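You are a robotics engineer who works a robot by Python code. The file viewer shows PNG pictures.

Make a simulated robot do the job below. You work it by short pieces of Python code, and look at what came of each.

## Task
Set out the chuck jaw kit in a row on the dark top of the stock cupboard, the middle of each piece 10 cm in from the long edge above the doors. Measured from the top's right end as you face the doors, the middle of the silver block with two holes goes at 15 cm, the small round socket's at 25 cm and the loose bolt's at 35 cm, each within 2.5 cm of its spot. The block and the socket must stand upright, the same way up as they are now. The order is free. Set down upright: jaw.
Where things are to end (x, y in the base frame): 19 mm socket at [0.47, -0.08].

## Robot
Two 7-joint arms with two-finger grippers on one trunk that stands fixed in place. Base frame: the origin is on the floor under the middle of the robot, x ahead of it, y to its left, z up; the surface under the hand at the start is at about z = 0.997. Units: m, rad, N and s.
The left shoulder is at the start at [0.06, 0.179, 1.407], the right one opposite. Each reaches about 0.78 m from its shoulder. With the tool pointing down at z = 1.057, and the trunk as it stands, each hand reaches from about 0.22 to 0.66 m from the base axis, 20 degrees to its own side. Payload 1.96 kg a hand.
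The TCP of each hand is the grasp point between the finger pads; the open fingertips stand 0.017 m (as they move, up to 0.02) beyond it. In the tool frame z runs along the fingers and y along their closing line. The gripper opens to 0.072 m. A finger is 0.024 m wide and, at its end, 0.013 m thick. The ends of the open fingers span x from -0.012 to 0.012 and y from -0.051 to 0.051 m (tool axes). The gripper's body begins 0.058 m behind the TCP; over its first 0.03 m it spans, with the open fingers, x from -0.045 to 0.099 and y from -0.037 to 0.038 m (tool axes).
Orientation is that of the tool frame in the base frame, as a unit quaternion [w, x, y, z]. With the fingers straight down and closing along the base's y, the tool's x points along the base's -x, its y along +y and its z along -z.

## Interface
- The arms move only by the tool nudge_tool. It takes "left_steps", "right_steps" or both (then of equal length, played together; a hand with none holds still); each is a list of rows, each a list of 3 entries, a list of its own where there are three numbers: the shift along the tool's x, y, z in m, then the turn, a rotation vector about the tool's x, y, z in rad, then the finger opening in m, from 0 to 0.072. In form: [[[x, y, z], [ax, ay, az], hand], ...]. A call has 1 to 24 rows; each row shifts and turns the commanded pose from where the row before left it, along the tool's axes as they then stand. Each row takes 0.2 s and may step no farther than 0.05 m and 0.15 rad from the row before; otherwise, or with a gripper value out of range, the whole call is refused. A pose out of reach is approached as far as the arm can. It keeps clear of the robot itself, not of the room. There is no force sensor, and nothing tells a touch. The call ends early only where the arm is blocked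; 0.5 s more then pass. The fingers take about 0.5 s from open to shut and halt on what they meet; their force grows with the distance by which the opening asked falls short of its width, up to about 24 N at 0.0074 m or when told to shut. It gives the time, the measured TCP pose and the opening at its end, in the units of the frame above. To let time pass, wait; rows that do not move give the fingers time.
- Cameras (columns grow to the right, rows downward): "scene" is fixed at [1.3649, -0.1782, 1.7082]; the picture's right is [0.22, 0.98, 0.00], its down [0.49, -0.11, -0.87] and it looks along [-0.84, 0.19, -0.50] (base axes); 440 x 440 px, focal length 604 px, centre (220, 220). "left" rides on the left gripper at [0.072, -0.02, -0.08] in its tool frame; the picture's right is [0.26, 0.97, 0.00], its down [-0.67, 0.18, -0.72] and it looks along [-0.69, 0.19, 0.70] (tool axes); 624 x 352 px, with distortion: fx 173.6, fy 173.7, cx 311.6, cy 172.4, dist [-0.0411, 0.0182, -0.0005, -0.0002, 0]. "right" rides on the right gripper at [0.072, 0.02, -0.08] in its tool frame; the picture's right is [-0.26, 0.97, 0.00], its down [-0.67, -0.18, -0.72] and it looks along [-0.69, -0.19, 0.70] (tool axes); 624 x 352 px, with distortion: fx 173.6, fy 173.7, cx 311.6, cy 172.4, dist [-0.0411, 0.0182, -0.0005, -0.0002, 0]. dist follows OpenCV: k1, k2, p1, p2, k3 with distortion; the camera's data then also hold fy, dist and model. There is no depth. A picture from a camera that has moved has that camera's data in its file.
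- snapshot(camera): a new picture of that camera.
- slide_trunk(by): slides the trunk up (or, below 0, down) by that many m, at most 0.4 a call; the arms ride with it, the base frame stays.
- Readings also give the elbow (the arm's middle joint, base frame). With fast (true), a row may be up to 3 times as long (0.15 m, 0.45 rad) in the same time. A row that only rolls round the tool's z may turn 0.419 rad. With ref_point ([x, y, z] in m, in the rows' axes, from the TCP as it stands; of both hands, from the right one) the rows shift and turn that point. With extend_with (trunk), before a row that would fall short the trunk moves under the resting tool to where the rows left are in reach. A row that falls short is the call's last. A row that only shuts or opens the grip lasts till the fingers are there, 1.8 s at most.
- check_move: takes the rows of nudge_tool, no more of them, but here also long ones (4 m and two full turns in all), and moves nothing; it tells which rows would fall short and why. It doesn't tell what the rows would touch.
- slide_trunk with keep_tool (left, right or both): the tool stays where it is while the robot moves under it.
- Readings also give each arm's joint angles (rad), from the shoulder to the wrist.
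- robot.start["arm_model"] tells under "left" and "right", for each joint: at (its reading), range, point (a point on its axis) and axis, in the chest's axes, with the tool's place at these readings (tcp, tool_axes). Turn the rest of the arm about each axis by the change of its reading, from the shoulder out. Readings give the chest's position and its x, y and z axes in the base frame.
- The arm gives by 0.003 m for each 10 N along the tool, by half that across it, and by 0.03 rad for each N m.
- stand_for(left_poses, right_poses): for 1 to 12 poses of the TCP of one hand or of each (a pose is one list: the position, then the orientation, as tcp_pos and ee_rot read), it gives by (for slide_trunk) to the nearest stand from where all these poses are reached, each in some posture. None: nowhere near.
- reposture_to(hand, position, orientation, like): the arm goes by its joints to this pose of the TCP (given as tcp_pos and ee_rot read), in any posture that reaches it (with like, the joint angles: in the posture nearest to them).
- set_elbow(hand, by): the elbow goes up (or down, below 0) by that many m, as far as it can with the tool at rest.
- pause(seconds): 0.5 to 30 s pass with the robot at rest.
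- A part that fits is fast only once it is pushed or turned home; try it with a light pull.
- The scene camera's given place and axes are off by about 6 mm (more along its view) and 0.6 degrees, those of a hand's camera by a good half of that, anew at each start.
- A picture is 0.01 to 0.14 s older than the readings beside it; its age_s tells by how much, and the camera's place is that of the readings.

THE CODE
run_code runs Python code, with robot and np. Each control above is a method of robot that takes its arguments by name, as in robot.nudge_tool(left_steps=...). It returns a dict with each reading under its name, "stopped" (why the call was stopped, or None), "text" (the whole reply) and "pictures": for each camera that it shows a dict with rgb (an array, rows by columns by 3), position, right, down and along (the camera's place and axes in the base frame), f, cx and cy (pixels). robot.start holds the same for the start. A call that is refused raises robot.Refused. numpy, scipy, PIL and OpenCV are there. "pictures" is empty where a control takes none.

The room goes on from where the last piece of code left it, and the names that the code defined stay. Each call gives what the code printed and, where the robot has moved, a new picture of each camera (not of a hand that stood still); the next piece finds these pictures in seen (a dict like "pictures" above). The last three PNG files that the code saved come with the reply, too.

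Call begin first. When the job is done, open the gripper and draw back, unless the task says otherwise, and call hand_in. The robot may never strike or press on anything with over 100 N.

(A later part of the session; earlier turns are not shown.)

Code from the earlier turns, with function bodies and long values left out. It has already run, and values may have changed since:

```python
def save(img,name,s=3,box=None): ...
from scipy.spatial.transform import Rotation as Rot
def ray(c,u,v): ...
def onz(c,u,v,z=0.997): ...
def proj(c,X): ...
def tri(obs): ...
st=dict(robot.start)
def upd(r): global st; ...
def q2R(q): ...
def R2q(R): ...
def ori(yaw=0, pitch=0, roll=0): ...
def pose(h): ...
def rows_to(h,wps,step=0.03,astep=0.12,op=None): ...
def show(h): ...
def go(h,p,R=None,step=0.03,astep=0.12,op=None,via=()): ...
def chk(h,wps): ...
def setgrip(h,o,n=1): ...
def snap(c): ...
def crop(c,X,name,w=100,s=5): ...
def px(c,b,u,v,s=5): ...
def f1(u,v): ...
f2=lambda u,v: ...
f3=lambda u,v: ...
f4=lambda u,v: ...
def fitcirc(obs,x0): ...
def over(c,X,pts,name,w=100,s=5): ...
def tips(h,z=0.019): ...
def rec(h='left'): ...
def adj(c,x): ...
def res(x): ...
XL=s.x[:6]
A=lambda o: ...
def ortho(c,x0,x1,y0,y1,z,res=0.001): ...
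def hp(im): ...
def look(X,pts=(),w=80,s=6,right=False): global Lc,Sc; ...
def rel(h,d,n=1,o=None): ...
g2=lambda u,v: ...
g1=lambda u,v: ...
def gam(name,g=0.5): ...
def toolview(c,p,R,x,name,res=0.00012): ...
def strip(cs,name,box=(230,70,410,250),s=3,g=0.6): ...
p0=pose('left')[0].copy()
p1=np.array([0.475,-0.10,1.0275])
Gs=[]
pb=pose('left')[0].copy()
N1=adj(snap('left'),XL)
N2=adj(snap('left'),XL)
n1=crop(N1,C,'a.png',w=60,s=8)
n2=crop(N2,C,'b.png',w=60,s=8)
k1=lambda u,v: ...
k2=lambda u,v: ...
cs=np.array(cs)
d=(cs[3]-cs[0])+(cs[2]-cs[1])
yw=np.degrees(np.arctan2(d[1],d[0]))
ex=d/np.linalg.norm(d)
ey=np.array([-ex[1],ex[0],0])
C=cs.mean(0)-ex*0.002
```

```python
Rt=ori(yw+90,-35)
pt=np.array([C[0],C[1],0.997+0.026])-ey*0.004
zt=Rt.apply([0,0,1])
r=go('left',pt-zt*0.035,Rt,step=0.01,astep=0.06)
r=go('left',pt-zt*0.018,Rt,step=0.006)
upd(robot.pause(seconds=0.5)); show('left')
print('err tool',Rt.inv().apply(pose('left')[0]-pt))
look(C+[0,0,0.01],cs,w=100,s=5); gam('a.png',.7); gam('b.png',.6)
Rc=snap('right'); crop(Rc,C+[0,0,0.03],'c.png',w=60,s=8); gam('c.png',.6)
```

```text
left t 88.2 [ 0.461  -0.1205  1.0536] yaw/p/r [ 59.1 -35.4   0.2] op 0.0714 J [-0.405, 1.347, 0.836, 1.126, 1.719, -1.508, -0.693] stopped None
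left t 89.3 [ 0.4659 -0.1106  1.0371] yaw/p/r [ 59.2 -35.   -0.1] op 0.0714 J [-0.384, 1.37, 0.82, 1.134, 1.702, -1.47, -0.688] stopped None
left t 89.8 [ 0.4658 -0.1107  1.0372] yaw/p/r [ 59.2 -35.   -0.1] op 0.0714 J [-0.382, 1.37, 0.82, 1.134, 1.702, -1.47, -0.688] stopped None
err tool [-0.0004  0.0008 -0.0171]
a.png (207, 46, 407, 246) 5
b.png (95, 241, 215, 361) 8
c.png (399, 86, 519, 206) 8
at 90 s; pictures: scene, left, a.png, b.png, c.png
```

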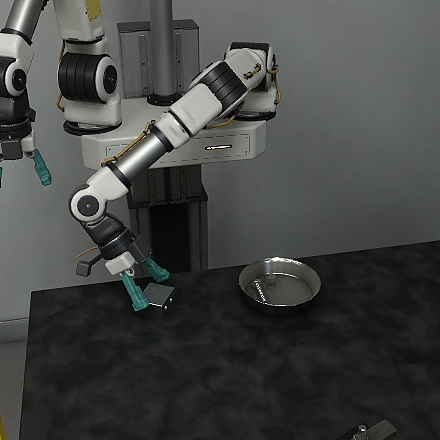

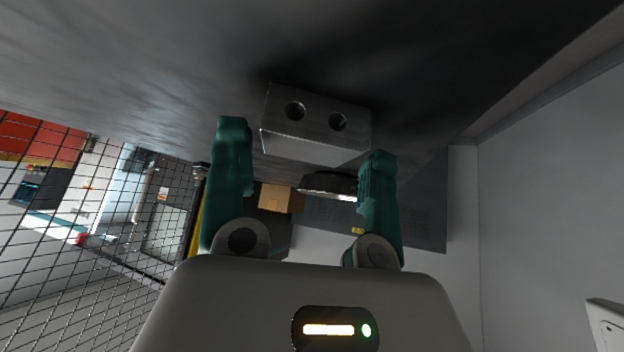

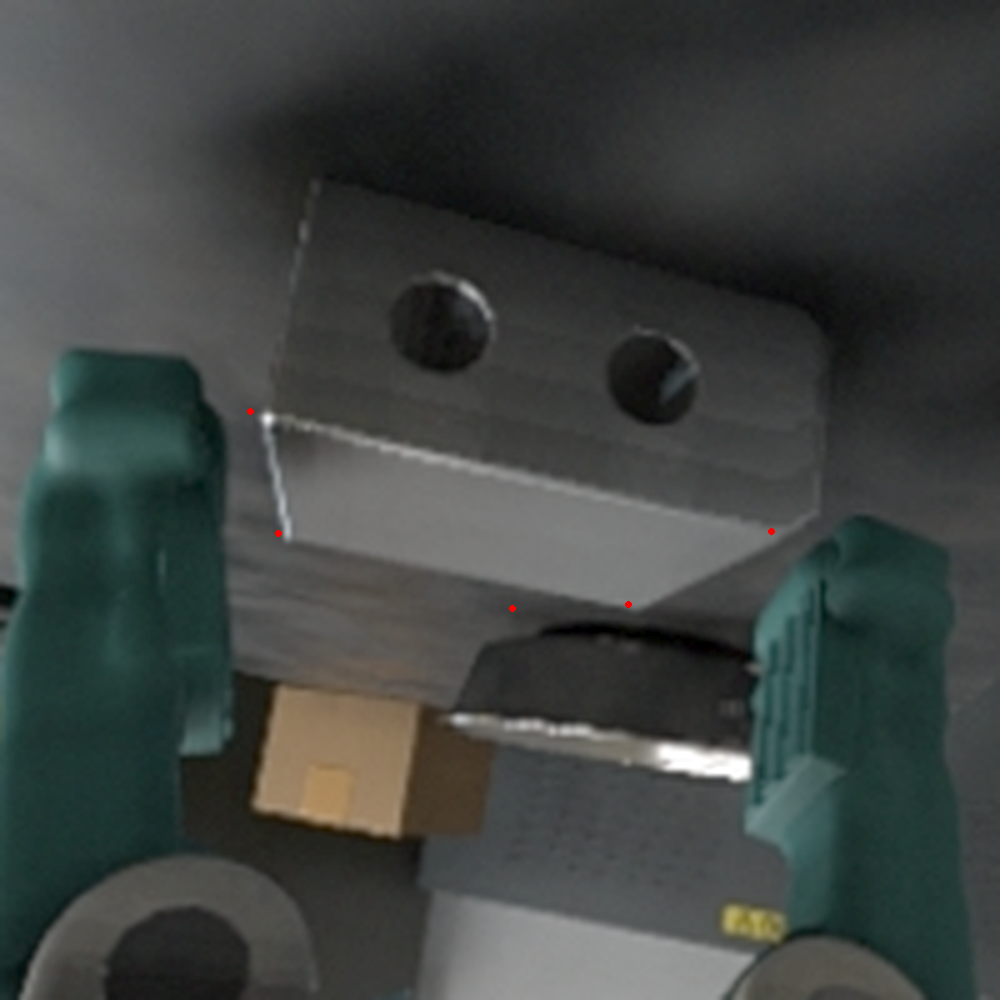

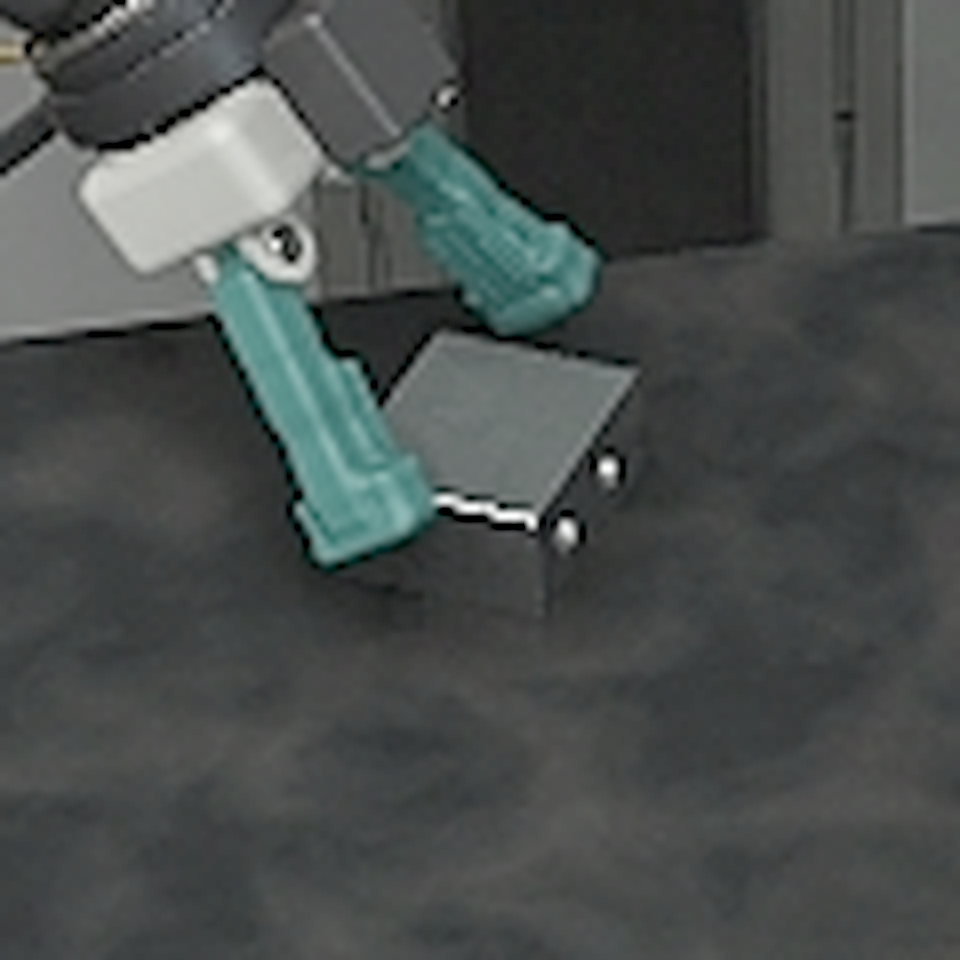

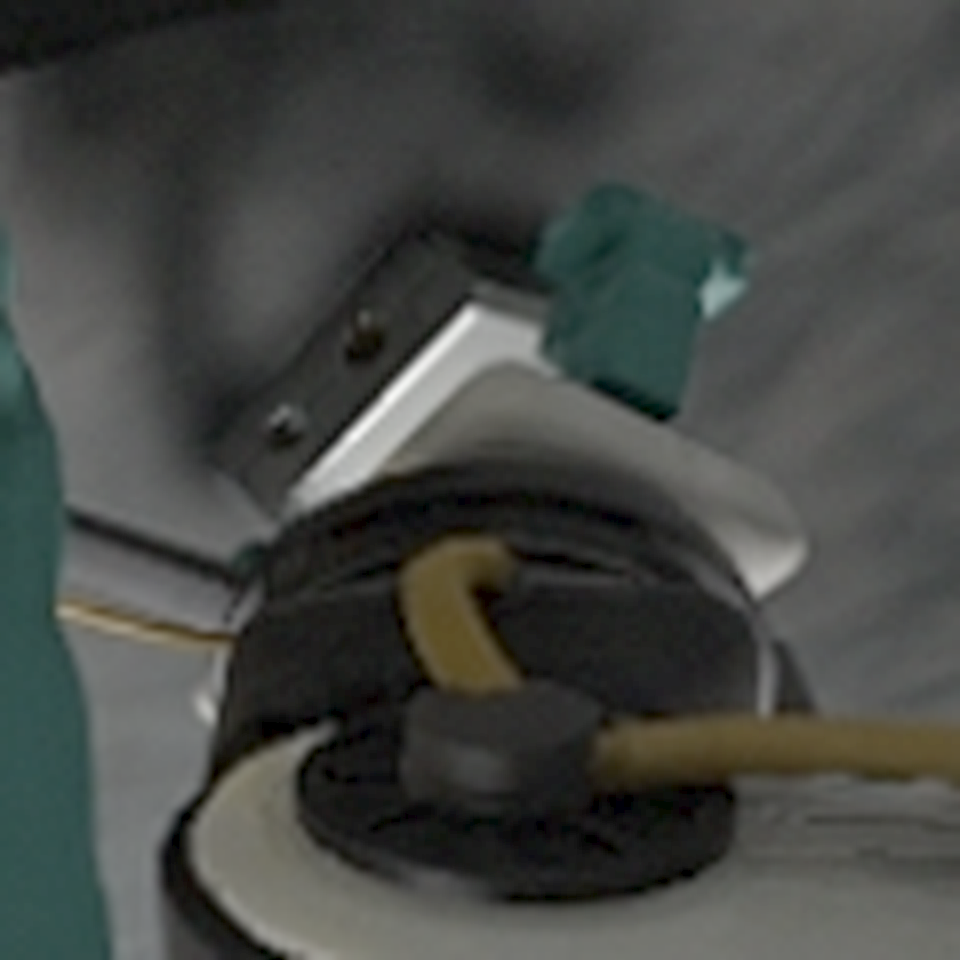

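```python
r=upd(robot.nudge_tool(left_steps=[[[0,0,0.017/5],[0,0,0],0.072]]*5)); show('left')
print('err tool',Rt.inv().apply(pose('left')[0]-pt))
H0=snap('left')
setgrip('left',0.0)
upd(robot.pause(seconds=0.5)); show('left')
print('err tool',Rt.inv().apply(pose('left')[0]-pt))
H1=snap('left')
strip([H0,H1],'a.png',box=(210,70,420,250),s=4)
crop(snap('scene'),C,'b.png',w=50,s=8); gam('b.png',.6)
piv=np.array([C[0],C[1],0.997])+ey*0.0245
p_g,R_g=pose('left')
def arc(th,lift=0):
    Q=Rot.from_rotvec(-ex*np.radians(th)); return (piv+Q.apply(p_g-piv)+[0,0,lift],Q*R_g)
print(arc(90)[0],(ori(yw+90).inv()*arc(90)[1]).as_rotvec(degrees=True))
chk('left',[arc(t) for t in range(5,95,5)])
```

```text
left t 91.4 [ 0.4703 -0.1028  1.0241] yaw/p/r [ 59.2 -35.   -0.1] op 0.0714 J [-0.375, 1.396, 0.805, 1.124, 1.688, -1.443, -0.689] stopped None
err tool [-0.0003  0.001  -0.0011]
left t 92.9 [ 0.4703 -0.1025  1.0241] yaw/p/r [ 59.2 -34.9   0.2] op 0.0681 J [-0.372, 1.396, 0.805, 1.126, 1.688, -1.443, -0.691] stopped None
left t 93.4 [ 0.4703 -0.1025  1.0241] yaw/p/r [ 59.2 -34.9   0.2] op 0.0681 J [-0.372, 1.396, 0.805, 1.126, 1.688, -1.443, -0.691] stopped None
err tool [-0.0005  0.0011 -0.001 ]
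b.png (105, 256, 205, 356) 8
[ 0.4988 -0.0546  1.0256] [-0.2346 55.0676  0.0966]
every row is in reach
at 93 s; pictures: scene, left, a.png, b.png
```

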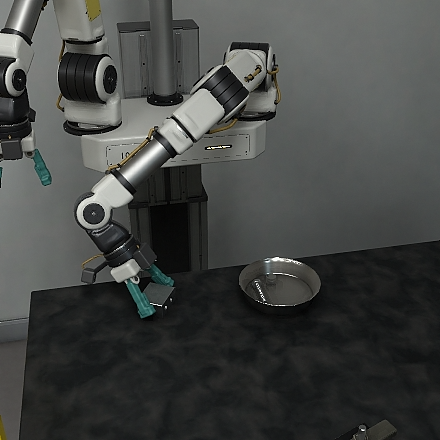

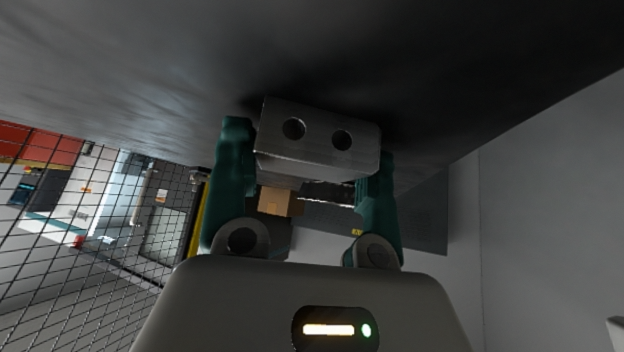

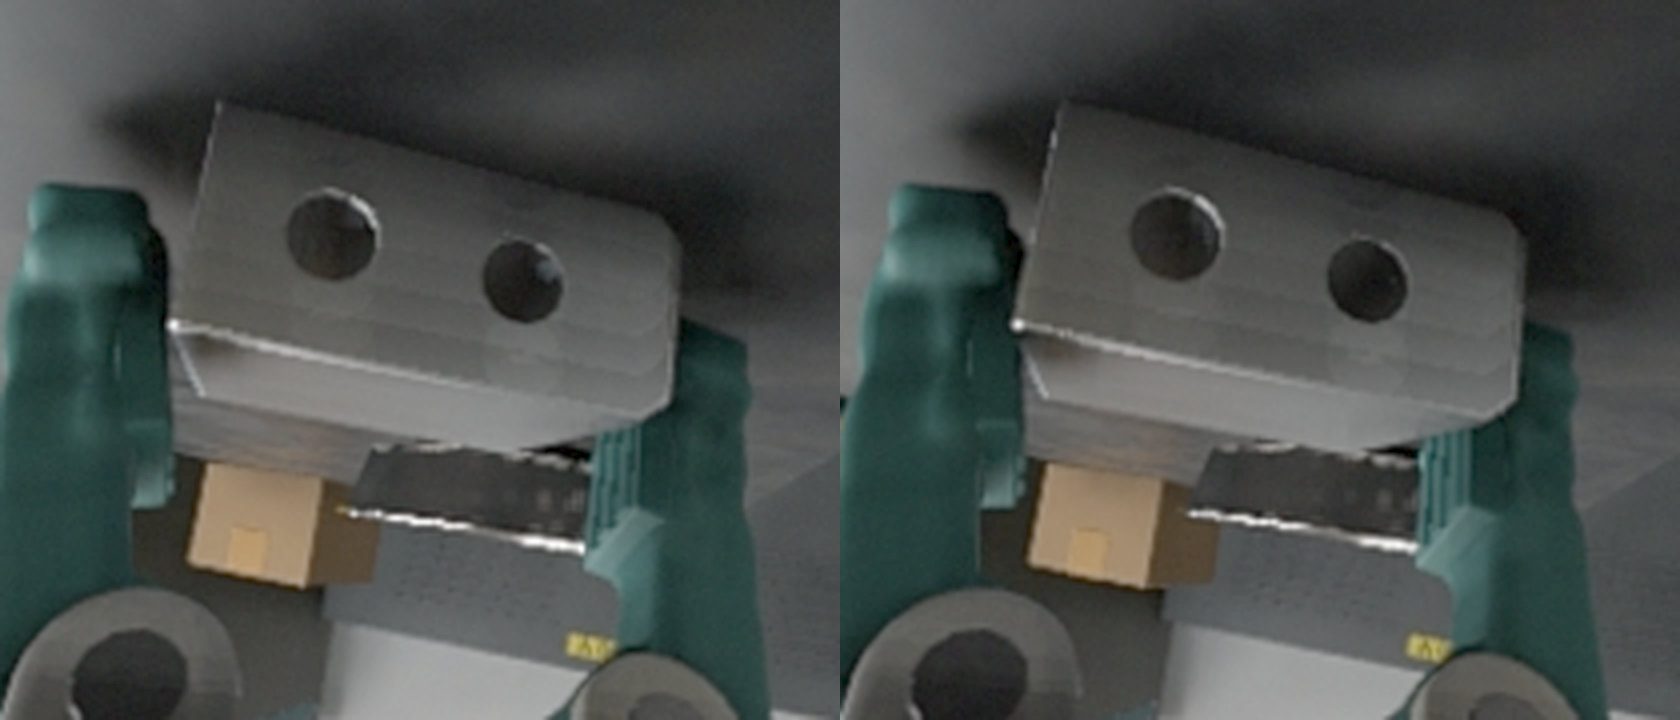

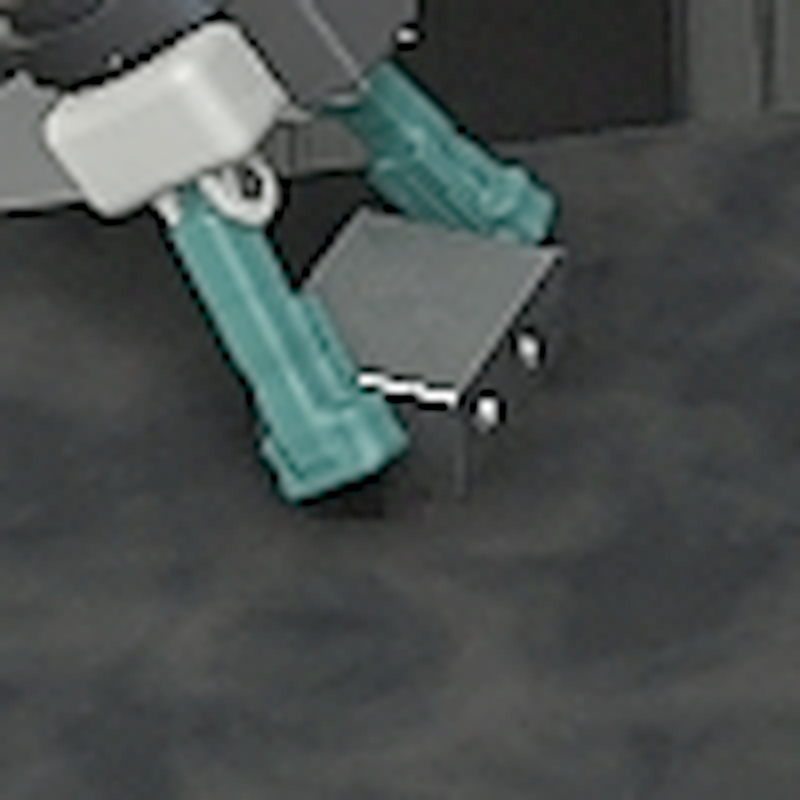

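```python
def swing(t0,t1,dt=2.0):
    n=int(np.ceil(abs(t1-t0)/dt)); ts=np.linspace(t0,t1,n+1); rows=[]
    for a,b in zip(ts[:-1],ts[1:]):
        pa,Ra=arc(a); pb_,Rb_=arc(b)
        rows.append([Ra.inv().apply(pb_-pa).tolist(),(Ra.inv()*Rb_).as_rotvec().tolist(),0.0])
    r=upd(robot.nudge_tool(left_steps=rows)); show('left'); print(' err',pose('left')[0]-arc(t1)[0],'elbow',st['left_elbow']); return snap('left')
H2=swing(0,15)
ok=abs(st['left_opening']-0.0681)<0.0015
H3=swing(15,30) if ok else H2
strip([H1,H2,H3],'a.png',box=(220,70,410,250),s=3)
crop(snap('scene'),C+[0,0.01,0.01],'b.png',w=50,s=8); gam('b.png',.6)
```

```text
left t 95.6 [ 0.4759 -0.0939  1.0288] yaw/p/r [ 59.4 -19.8  -0.2] op 0.0681 J [-0.175, 1.347, 0.916, 1.257, 1.766, -1.286, -0.768] stopped None
 err [ 0.0015  0.0017 -0.0018] elbow [0.3186, 0.1048, 1.3487]
left t 97.6 [ 0.4807 -0.0878  1.0323] yaw/p/r [59.4 -4.9  0.3] op 0.0681 J [0.002, 1.368, 1.028, 1.304, 1.871, -1.176, -0.915] stopped None
 err [ 0.0015 -0.0002 -0.0025] elbow [0.3261, 0.1487, 1.3455]
b.png (111, 251, 211, 351) 8
at 98 s; pictures: scene, left, a.png, b.png
```

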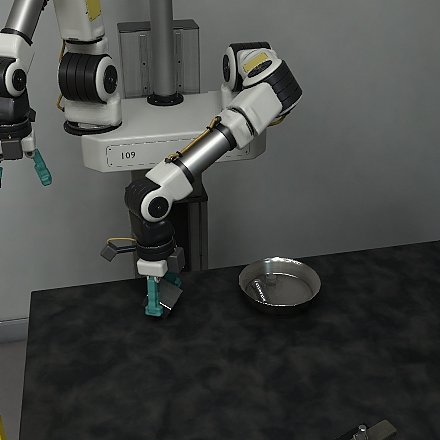

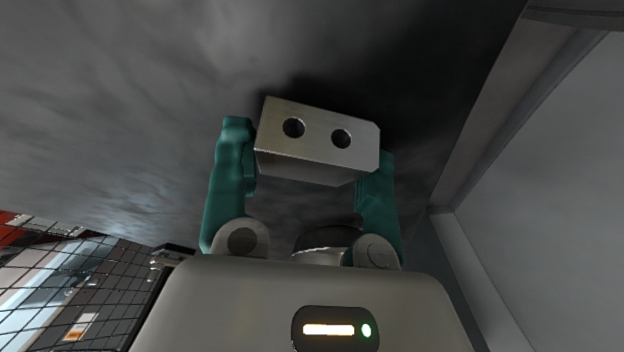

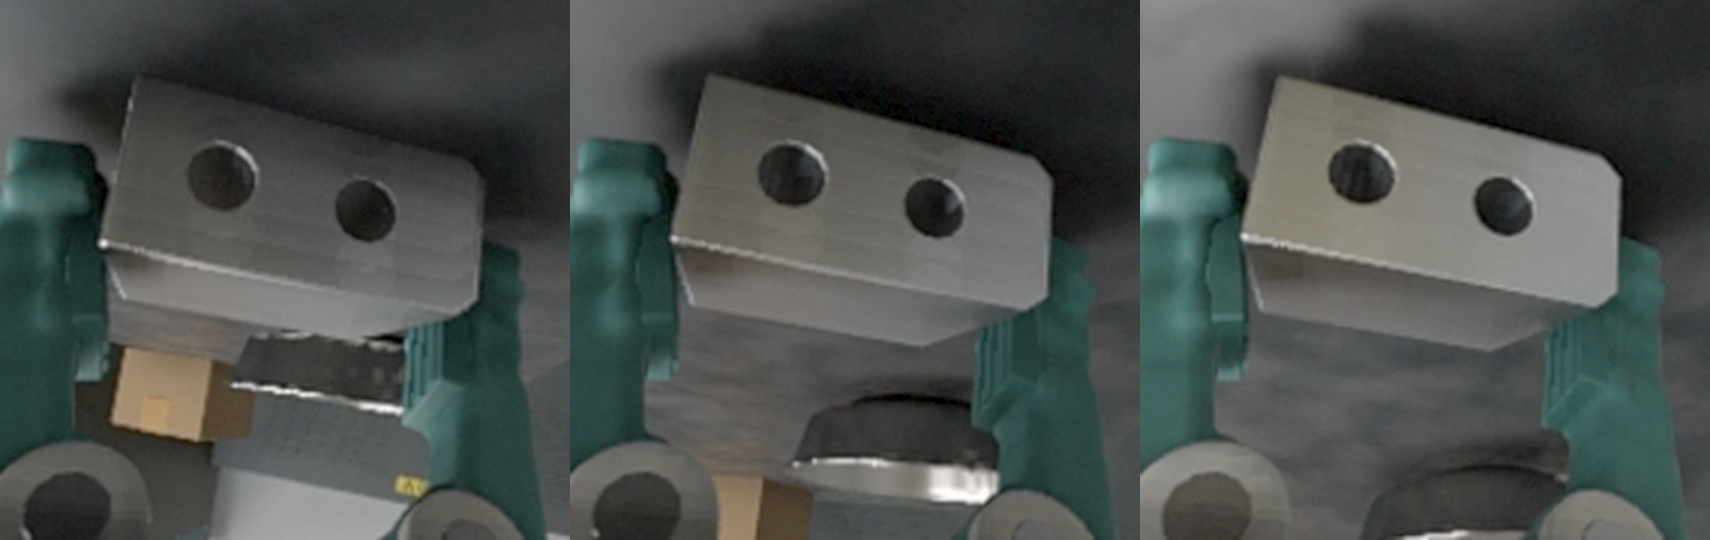

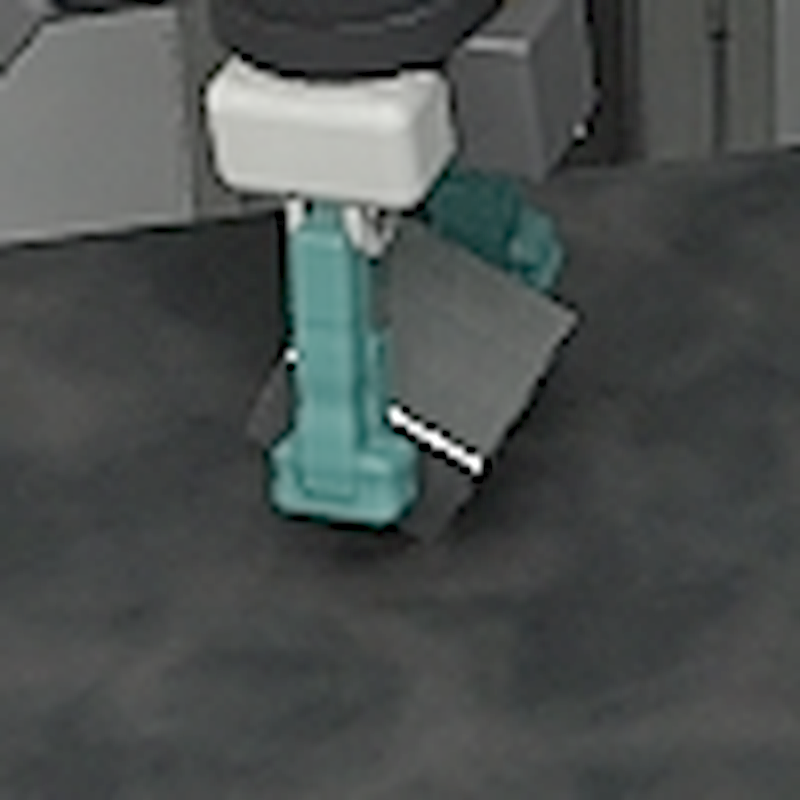

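```python
rel('left',[0,0,0.002],2)
H4=swing(30,50)
e=pose('left')[0][2]-arc(50)[0][2]
if abs(e)>0.0012: rel('left',[0,0,-e*0.8],2)
ok=abs(st['left_opening']-0.0681)<0.0015
H5=swing(50,70) if ok else H4
strip([H3,H4,H5],'a.png',box=(220,70,410,250),s=3)
crop(snap('scene'),C+[0,0.08,0.03],'b.png',w=80,s=6); gam('b.png',.6)
```

```text
left t 98.3 [ 0.4812 -0.0873  1.0325] yaw/p/r [59.4 -4.9  0.2] op 0.0681 J [0.005, 1.365, 1.028, 1.311, 1.868, -1.173, -0.913] stopped None
left t 100.7 [ 0.4885 -0.0746  1.0352] yaw/p/r [59.4 15.2 -0. ] op 0.0681 J [0.216, 1.482, 1.178, 1.302, 2.032, -1.101, -1.178] stopped None
 err [ 0.0023  0.0013 -0.0011] elbow [0.3339, 0.2074, 1.3223]
left t 102.9 [ 0.4961 -0.0639  1.0341] yaw/p/r [59.2 35.2  0.2] op 0.0677 J [0.33, 1.674, 1.319, 1.164, 2.213, -1.173, -1.482] stopped None
 err [0.0031 0.0005 0.0009] elbow [0.3233, 0.2346, 1.2756]
b.png (118, 207, 278, 367) 6
at 103 s; pictures: scene, left, a.png, b.png
```

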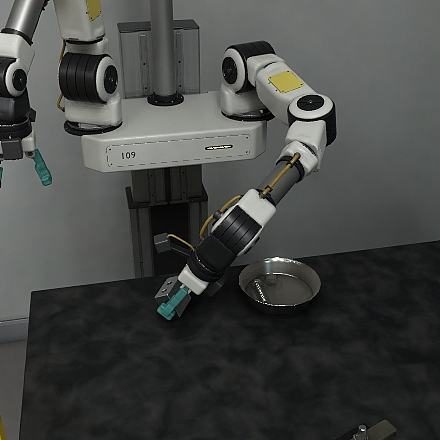

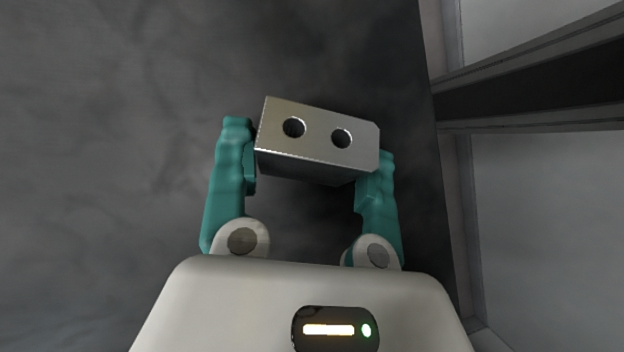

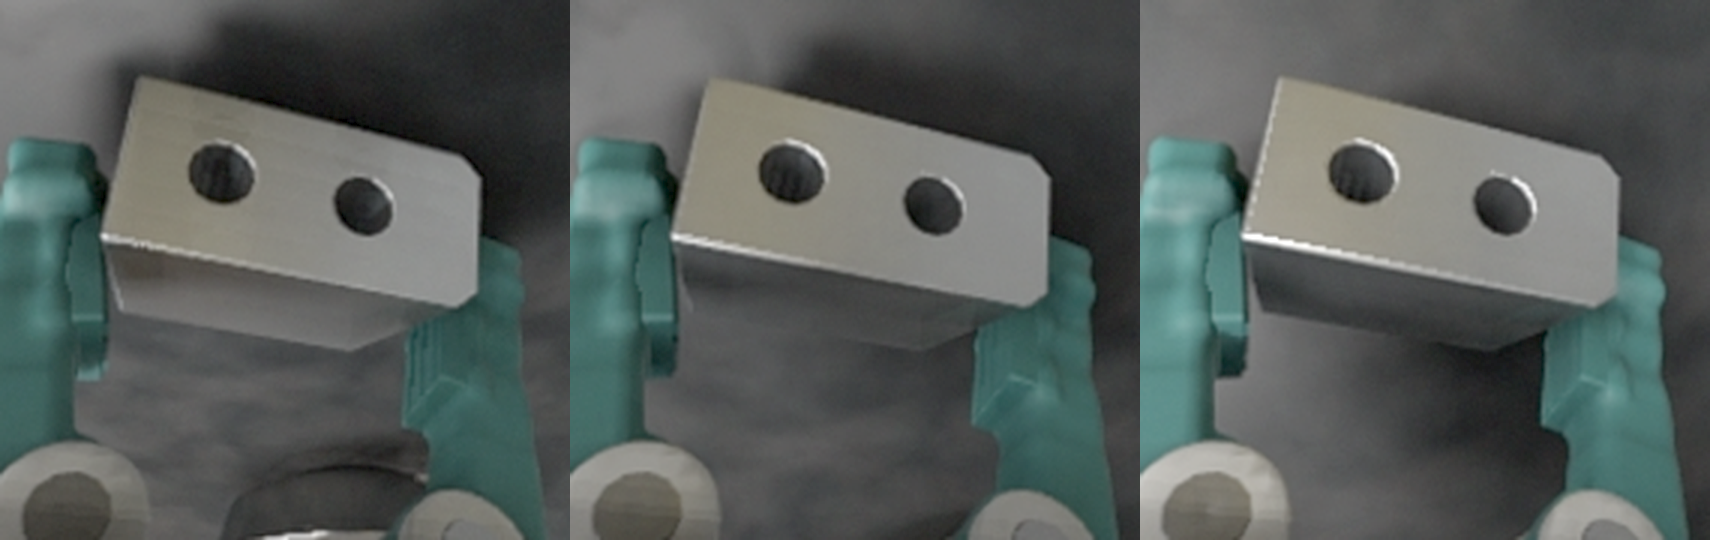

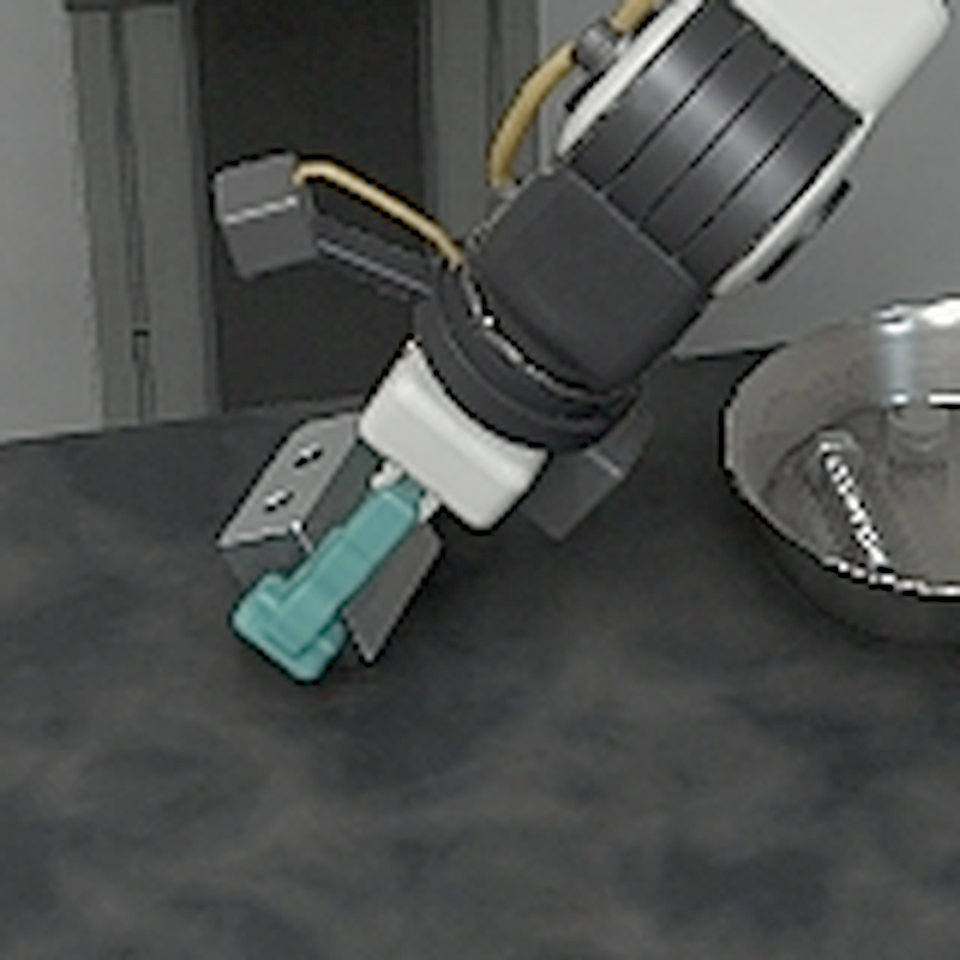

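```python
H6=swing(70,82)
H7=swing(82,90)
strip([H5,H6,H7],'a.png',box=(220,70,410,250),s=3)
crop(snap('scene'),C+[0,0.08,0.03],'b.png',w=80,s=6); gam('b.png',.6)
crop(snap('right'),C+[0,0.08,0.03],'c.png',w=80,s=6); gam('c.png',.6)
```

```text
left t 104.6 [ 0.5006 -0.0544  1.0298] yaw/p/r [59.3 47.4 -0.1] op 0.0677 J [0.342, 1.796, 1.401, 1.019, 2.321, -1.269, -1.651] stopped None
 err [0.004  0.0039 0.0007] elbow [0.3144, 0.2328, 1.2415]
left t 105.6 [ 0.5024 -0.0519  1.0279] yaw/p/r [58.6 55.2 -0.3] op 0.0677 J [0.312, 1.871, 1.459, 0.881, 2.396, -1.363, -1.766] stopped None
 err [0.0036 0.0027 0.0023] elbow [0.3162, 0.2244, 1.2277]
b.png (118, 207, 278, 367) 6
c.png (432, 57, 592, 217) 6
at 106 s; pictures: scene, left, a.png, b.png, c.png
```

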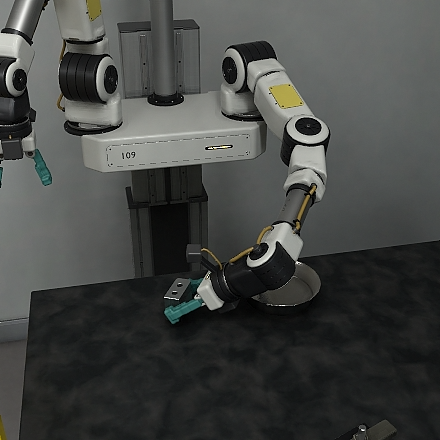

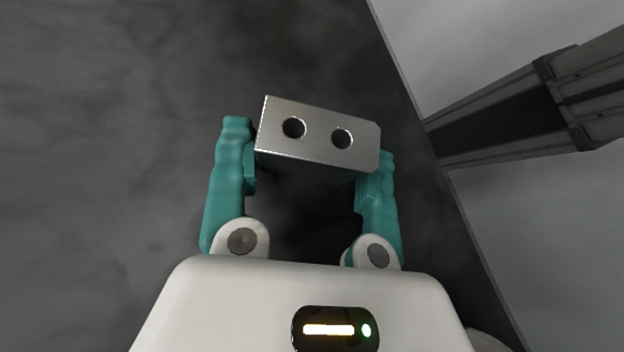

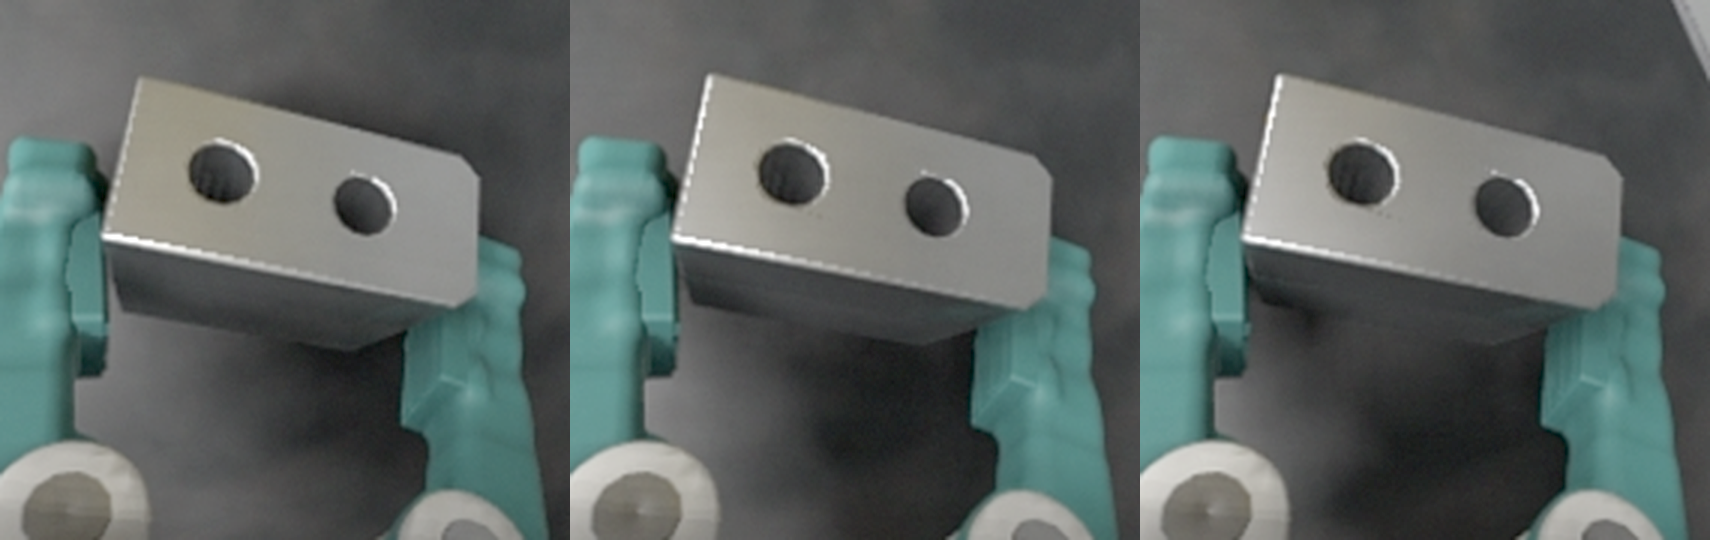

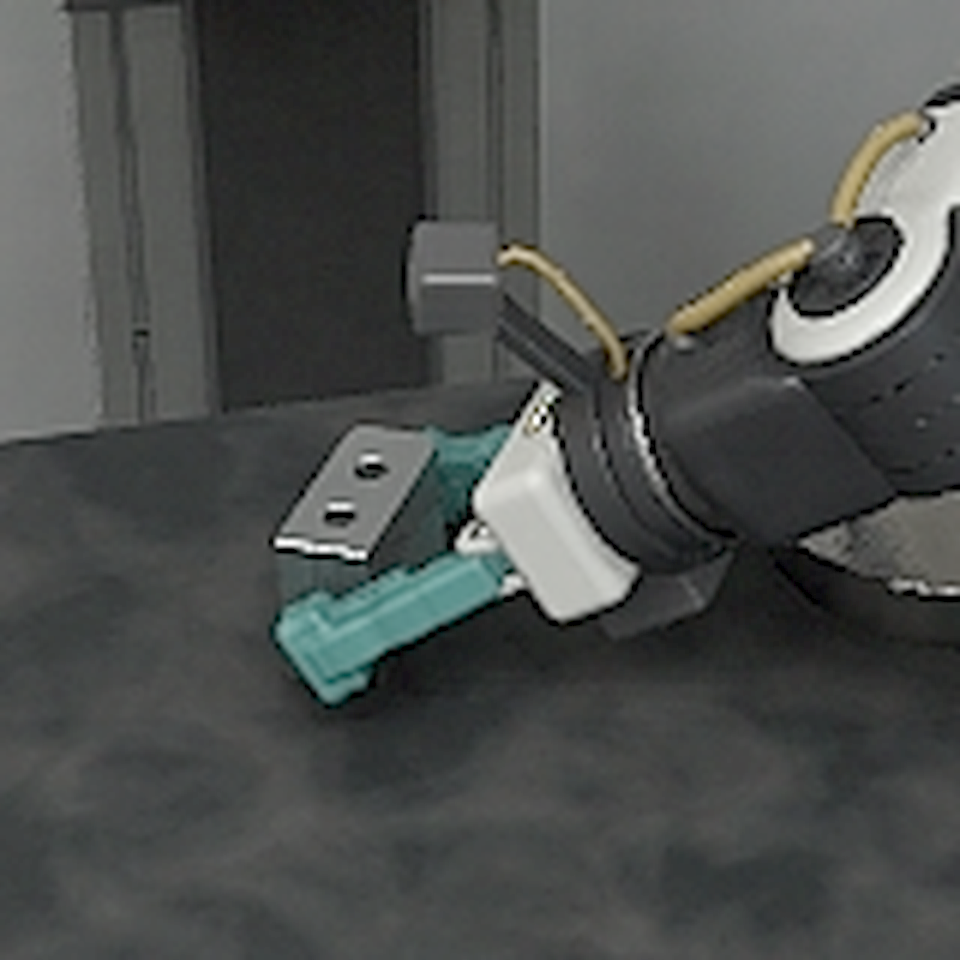

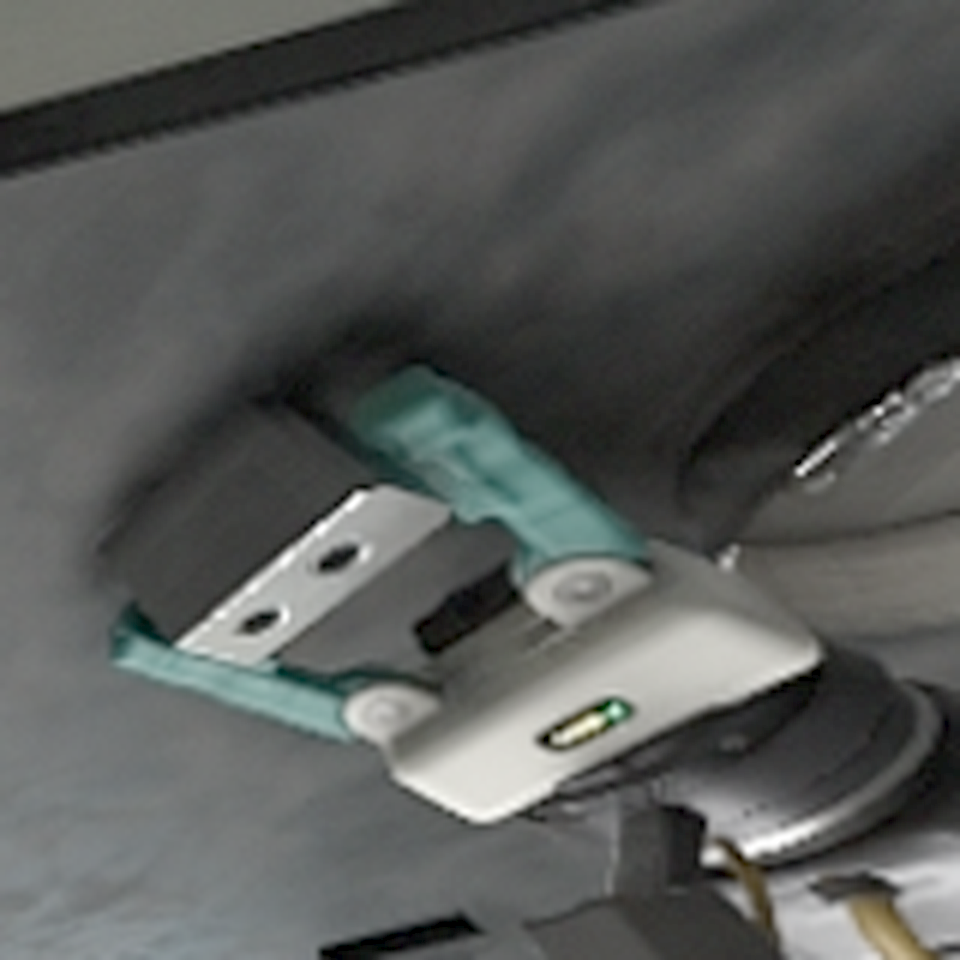

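```python
rel('left',[0,0,-0.0025],3)
H8=snap('left')
setgrip('left',0.072)
upd(robot.pause(seconds=0.5))
H9=snap('left')
zt=pose('left')[1].apply([0,0,1])
rel('left',-zt*0.02+[0,0,0.004],5)
H10=snap('left')
strip([H8,H9,H10],'a.png',box=(220,70,410,250),s=3)
crop(snap('scene'),C+[0,0.08,0.03],'b.png',w=80,s=6); gam('b.png',.6)
```

```text
left t 106.4 [ 0.5034 -0.0511  1.0249] yaw/p/r [58.8 55.3 -0.1] op 0.0677 J [0.304, 1.873, 1.461, 0.866, 2.396, -1.368, -1.77] stopped None
left t 107.1 [ 0.5022 -0.0531  1.0241] yaw/p/r [58.8 55.1 -0.3] op 0.0719 J [0.305, 1.876, 1.459, 0.871, 2.395, -1.36, -1.772] stopped None
left t 109.7 [ 0.511  -0.0401  1.0391] yaw/p/r [58.5 55.  -0.5] op 0.0719 J [0.326, 1.85, 1.471, 0.867, 2.4, -1.398, -1.768] stopped None
b.png (118, 207, 278, 367) 6
at 110 s; pictures: scene, left, a.png, b.png
```

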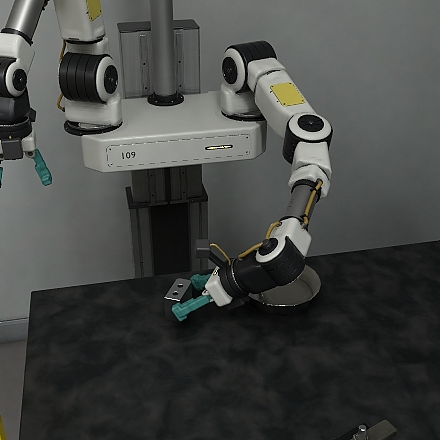

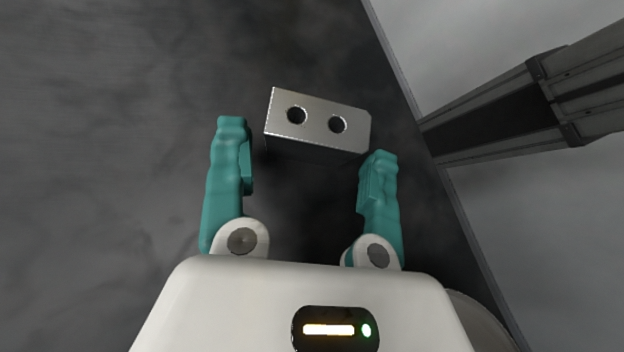

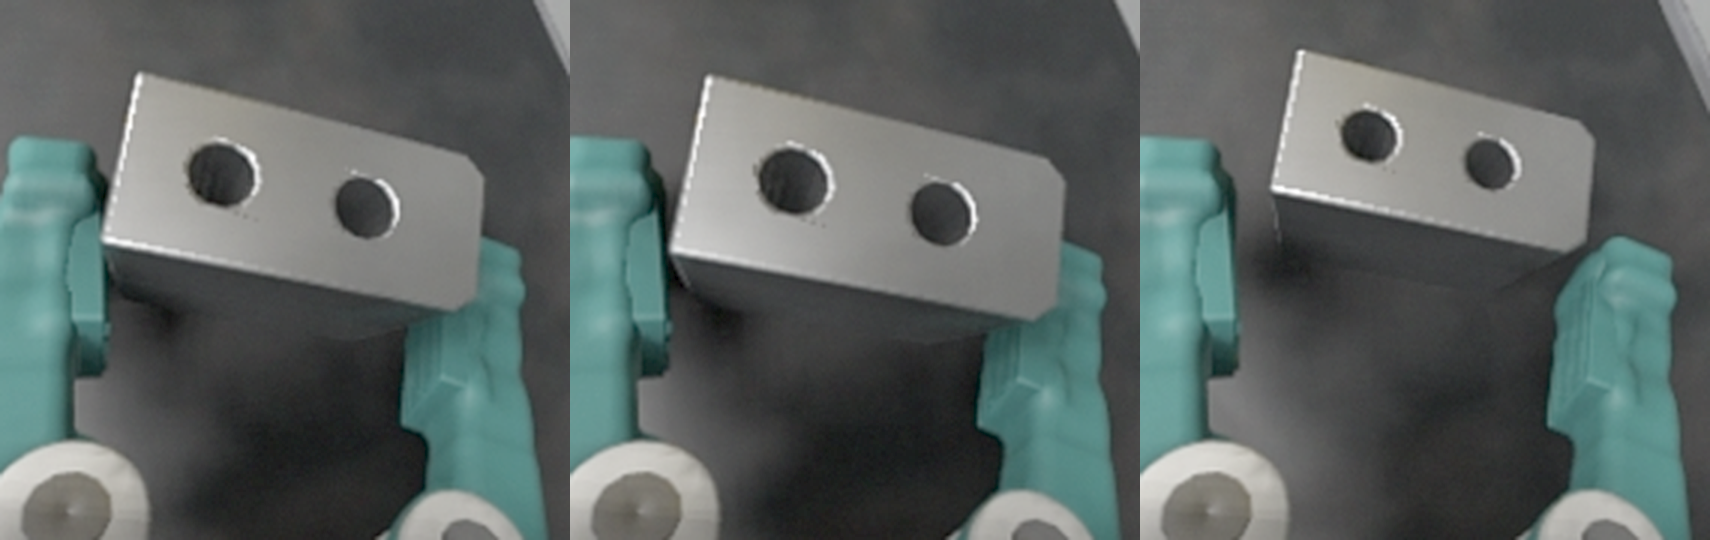

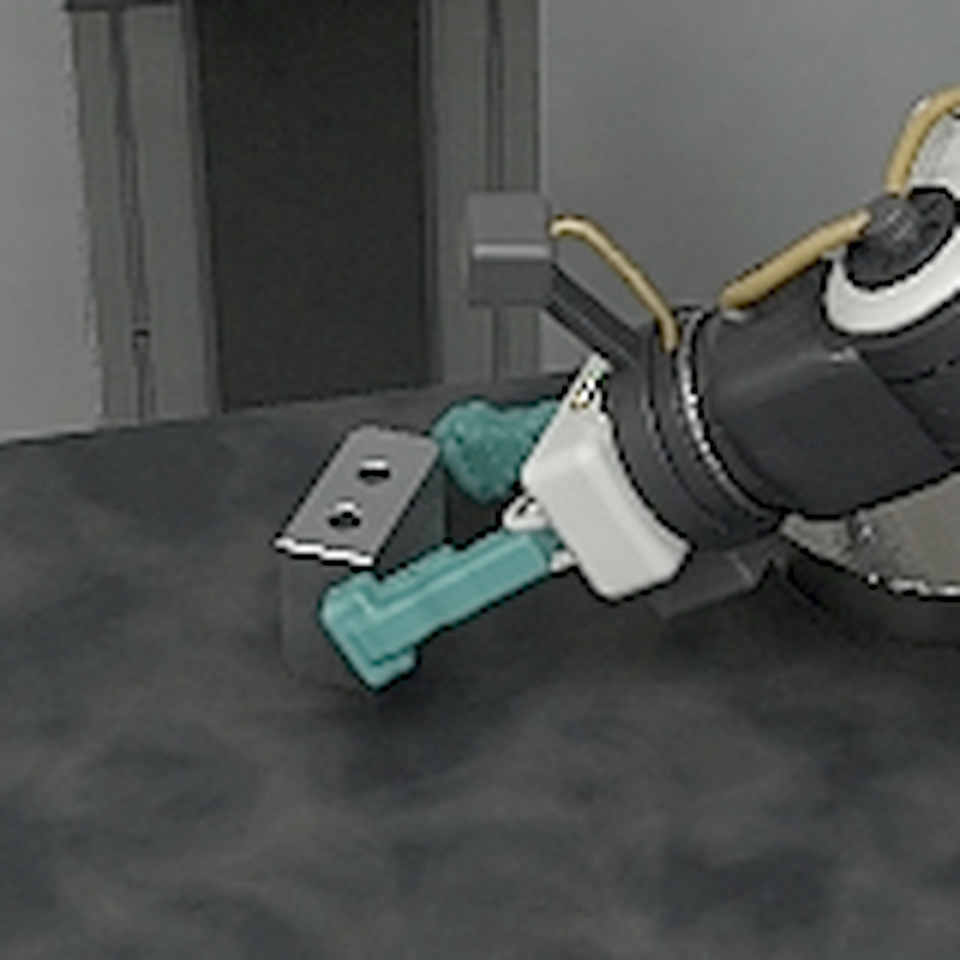

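```python
rel('left',-zt*0.012+[0,0,0.02],3)
rel('left',[0,0,0.04],3)
Cu=piv+ey*0.016+ex*0.002; print(Cu)
r=go('left',[Cu[0],Cu[1],1.11],ori(yw+90,0),step=0.015,astep=0.1)
r=go('left',[Cu[0],Cu[1],1.09],ori(yw),step=0.015,astep=0.12,op=0.045)
upd(robot.pause(seconds=0.5)); show('left')
U1=adj(snap('left'),XL)
u1=crop(U1,Cu+[0,0,0.049],'a.png',w=60,s=8)
crop(snap('scene'),C+[0,0.1,0.03],'b.png',w=100,s=5); gam('b.png',.7)
```

```text
left t 110.7 [ 0.5147 -0.0315  1.0672] yaw/p/r [58.7 55.2 -0.5] op 0.0719 J [0.363, 1.803, 1.489, 0.915, 2.409, -1.422, -1.726] stopped None
left t 111.7 [ 0.5159 -0.0286  1.1077] yaw/p/r [58.6 55.  -0.4] op 0.0719 J [0.398, 1.74, 1.518, 0.988, 2.426, -1.44, -1.653] stopped None
[ 0.4958 -0.0658  0.997 ]
left t 114.3 [ 0.4957 -0.0693  1.1081] yaw/p/r [59.3  0.1  0.1] op 0.0719 J [0.147, 1.258, 1.171, 1.353, 1.981, -1.271, -1.03] stopped None
left t 117.4 [ 0.4956 -0.0649  1.0905] yaw/p/r [-30.7   0.1   0.2] op 0.0448 J [0.182, 1.374, 1.262, 1.358, 1.834, -1.318, -2.567] stopped None
left t 117.9 [ 0.4956 -0.0649  1.0905] yaw/p/r [-30.6  -0.1   0.1] op 0.0448 J [0.182, 1.374, 1.26, 1.36, 1.834, -1.318, -2.564] stopped None
a.png (249, 67, 369, 187) 8
b.png (108, 186, 308, 386) 5
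at 118 s; pictures: scene, left, a.png, b.png
```

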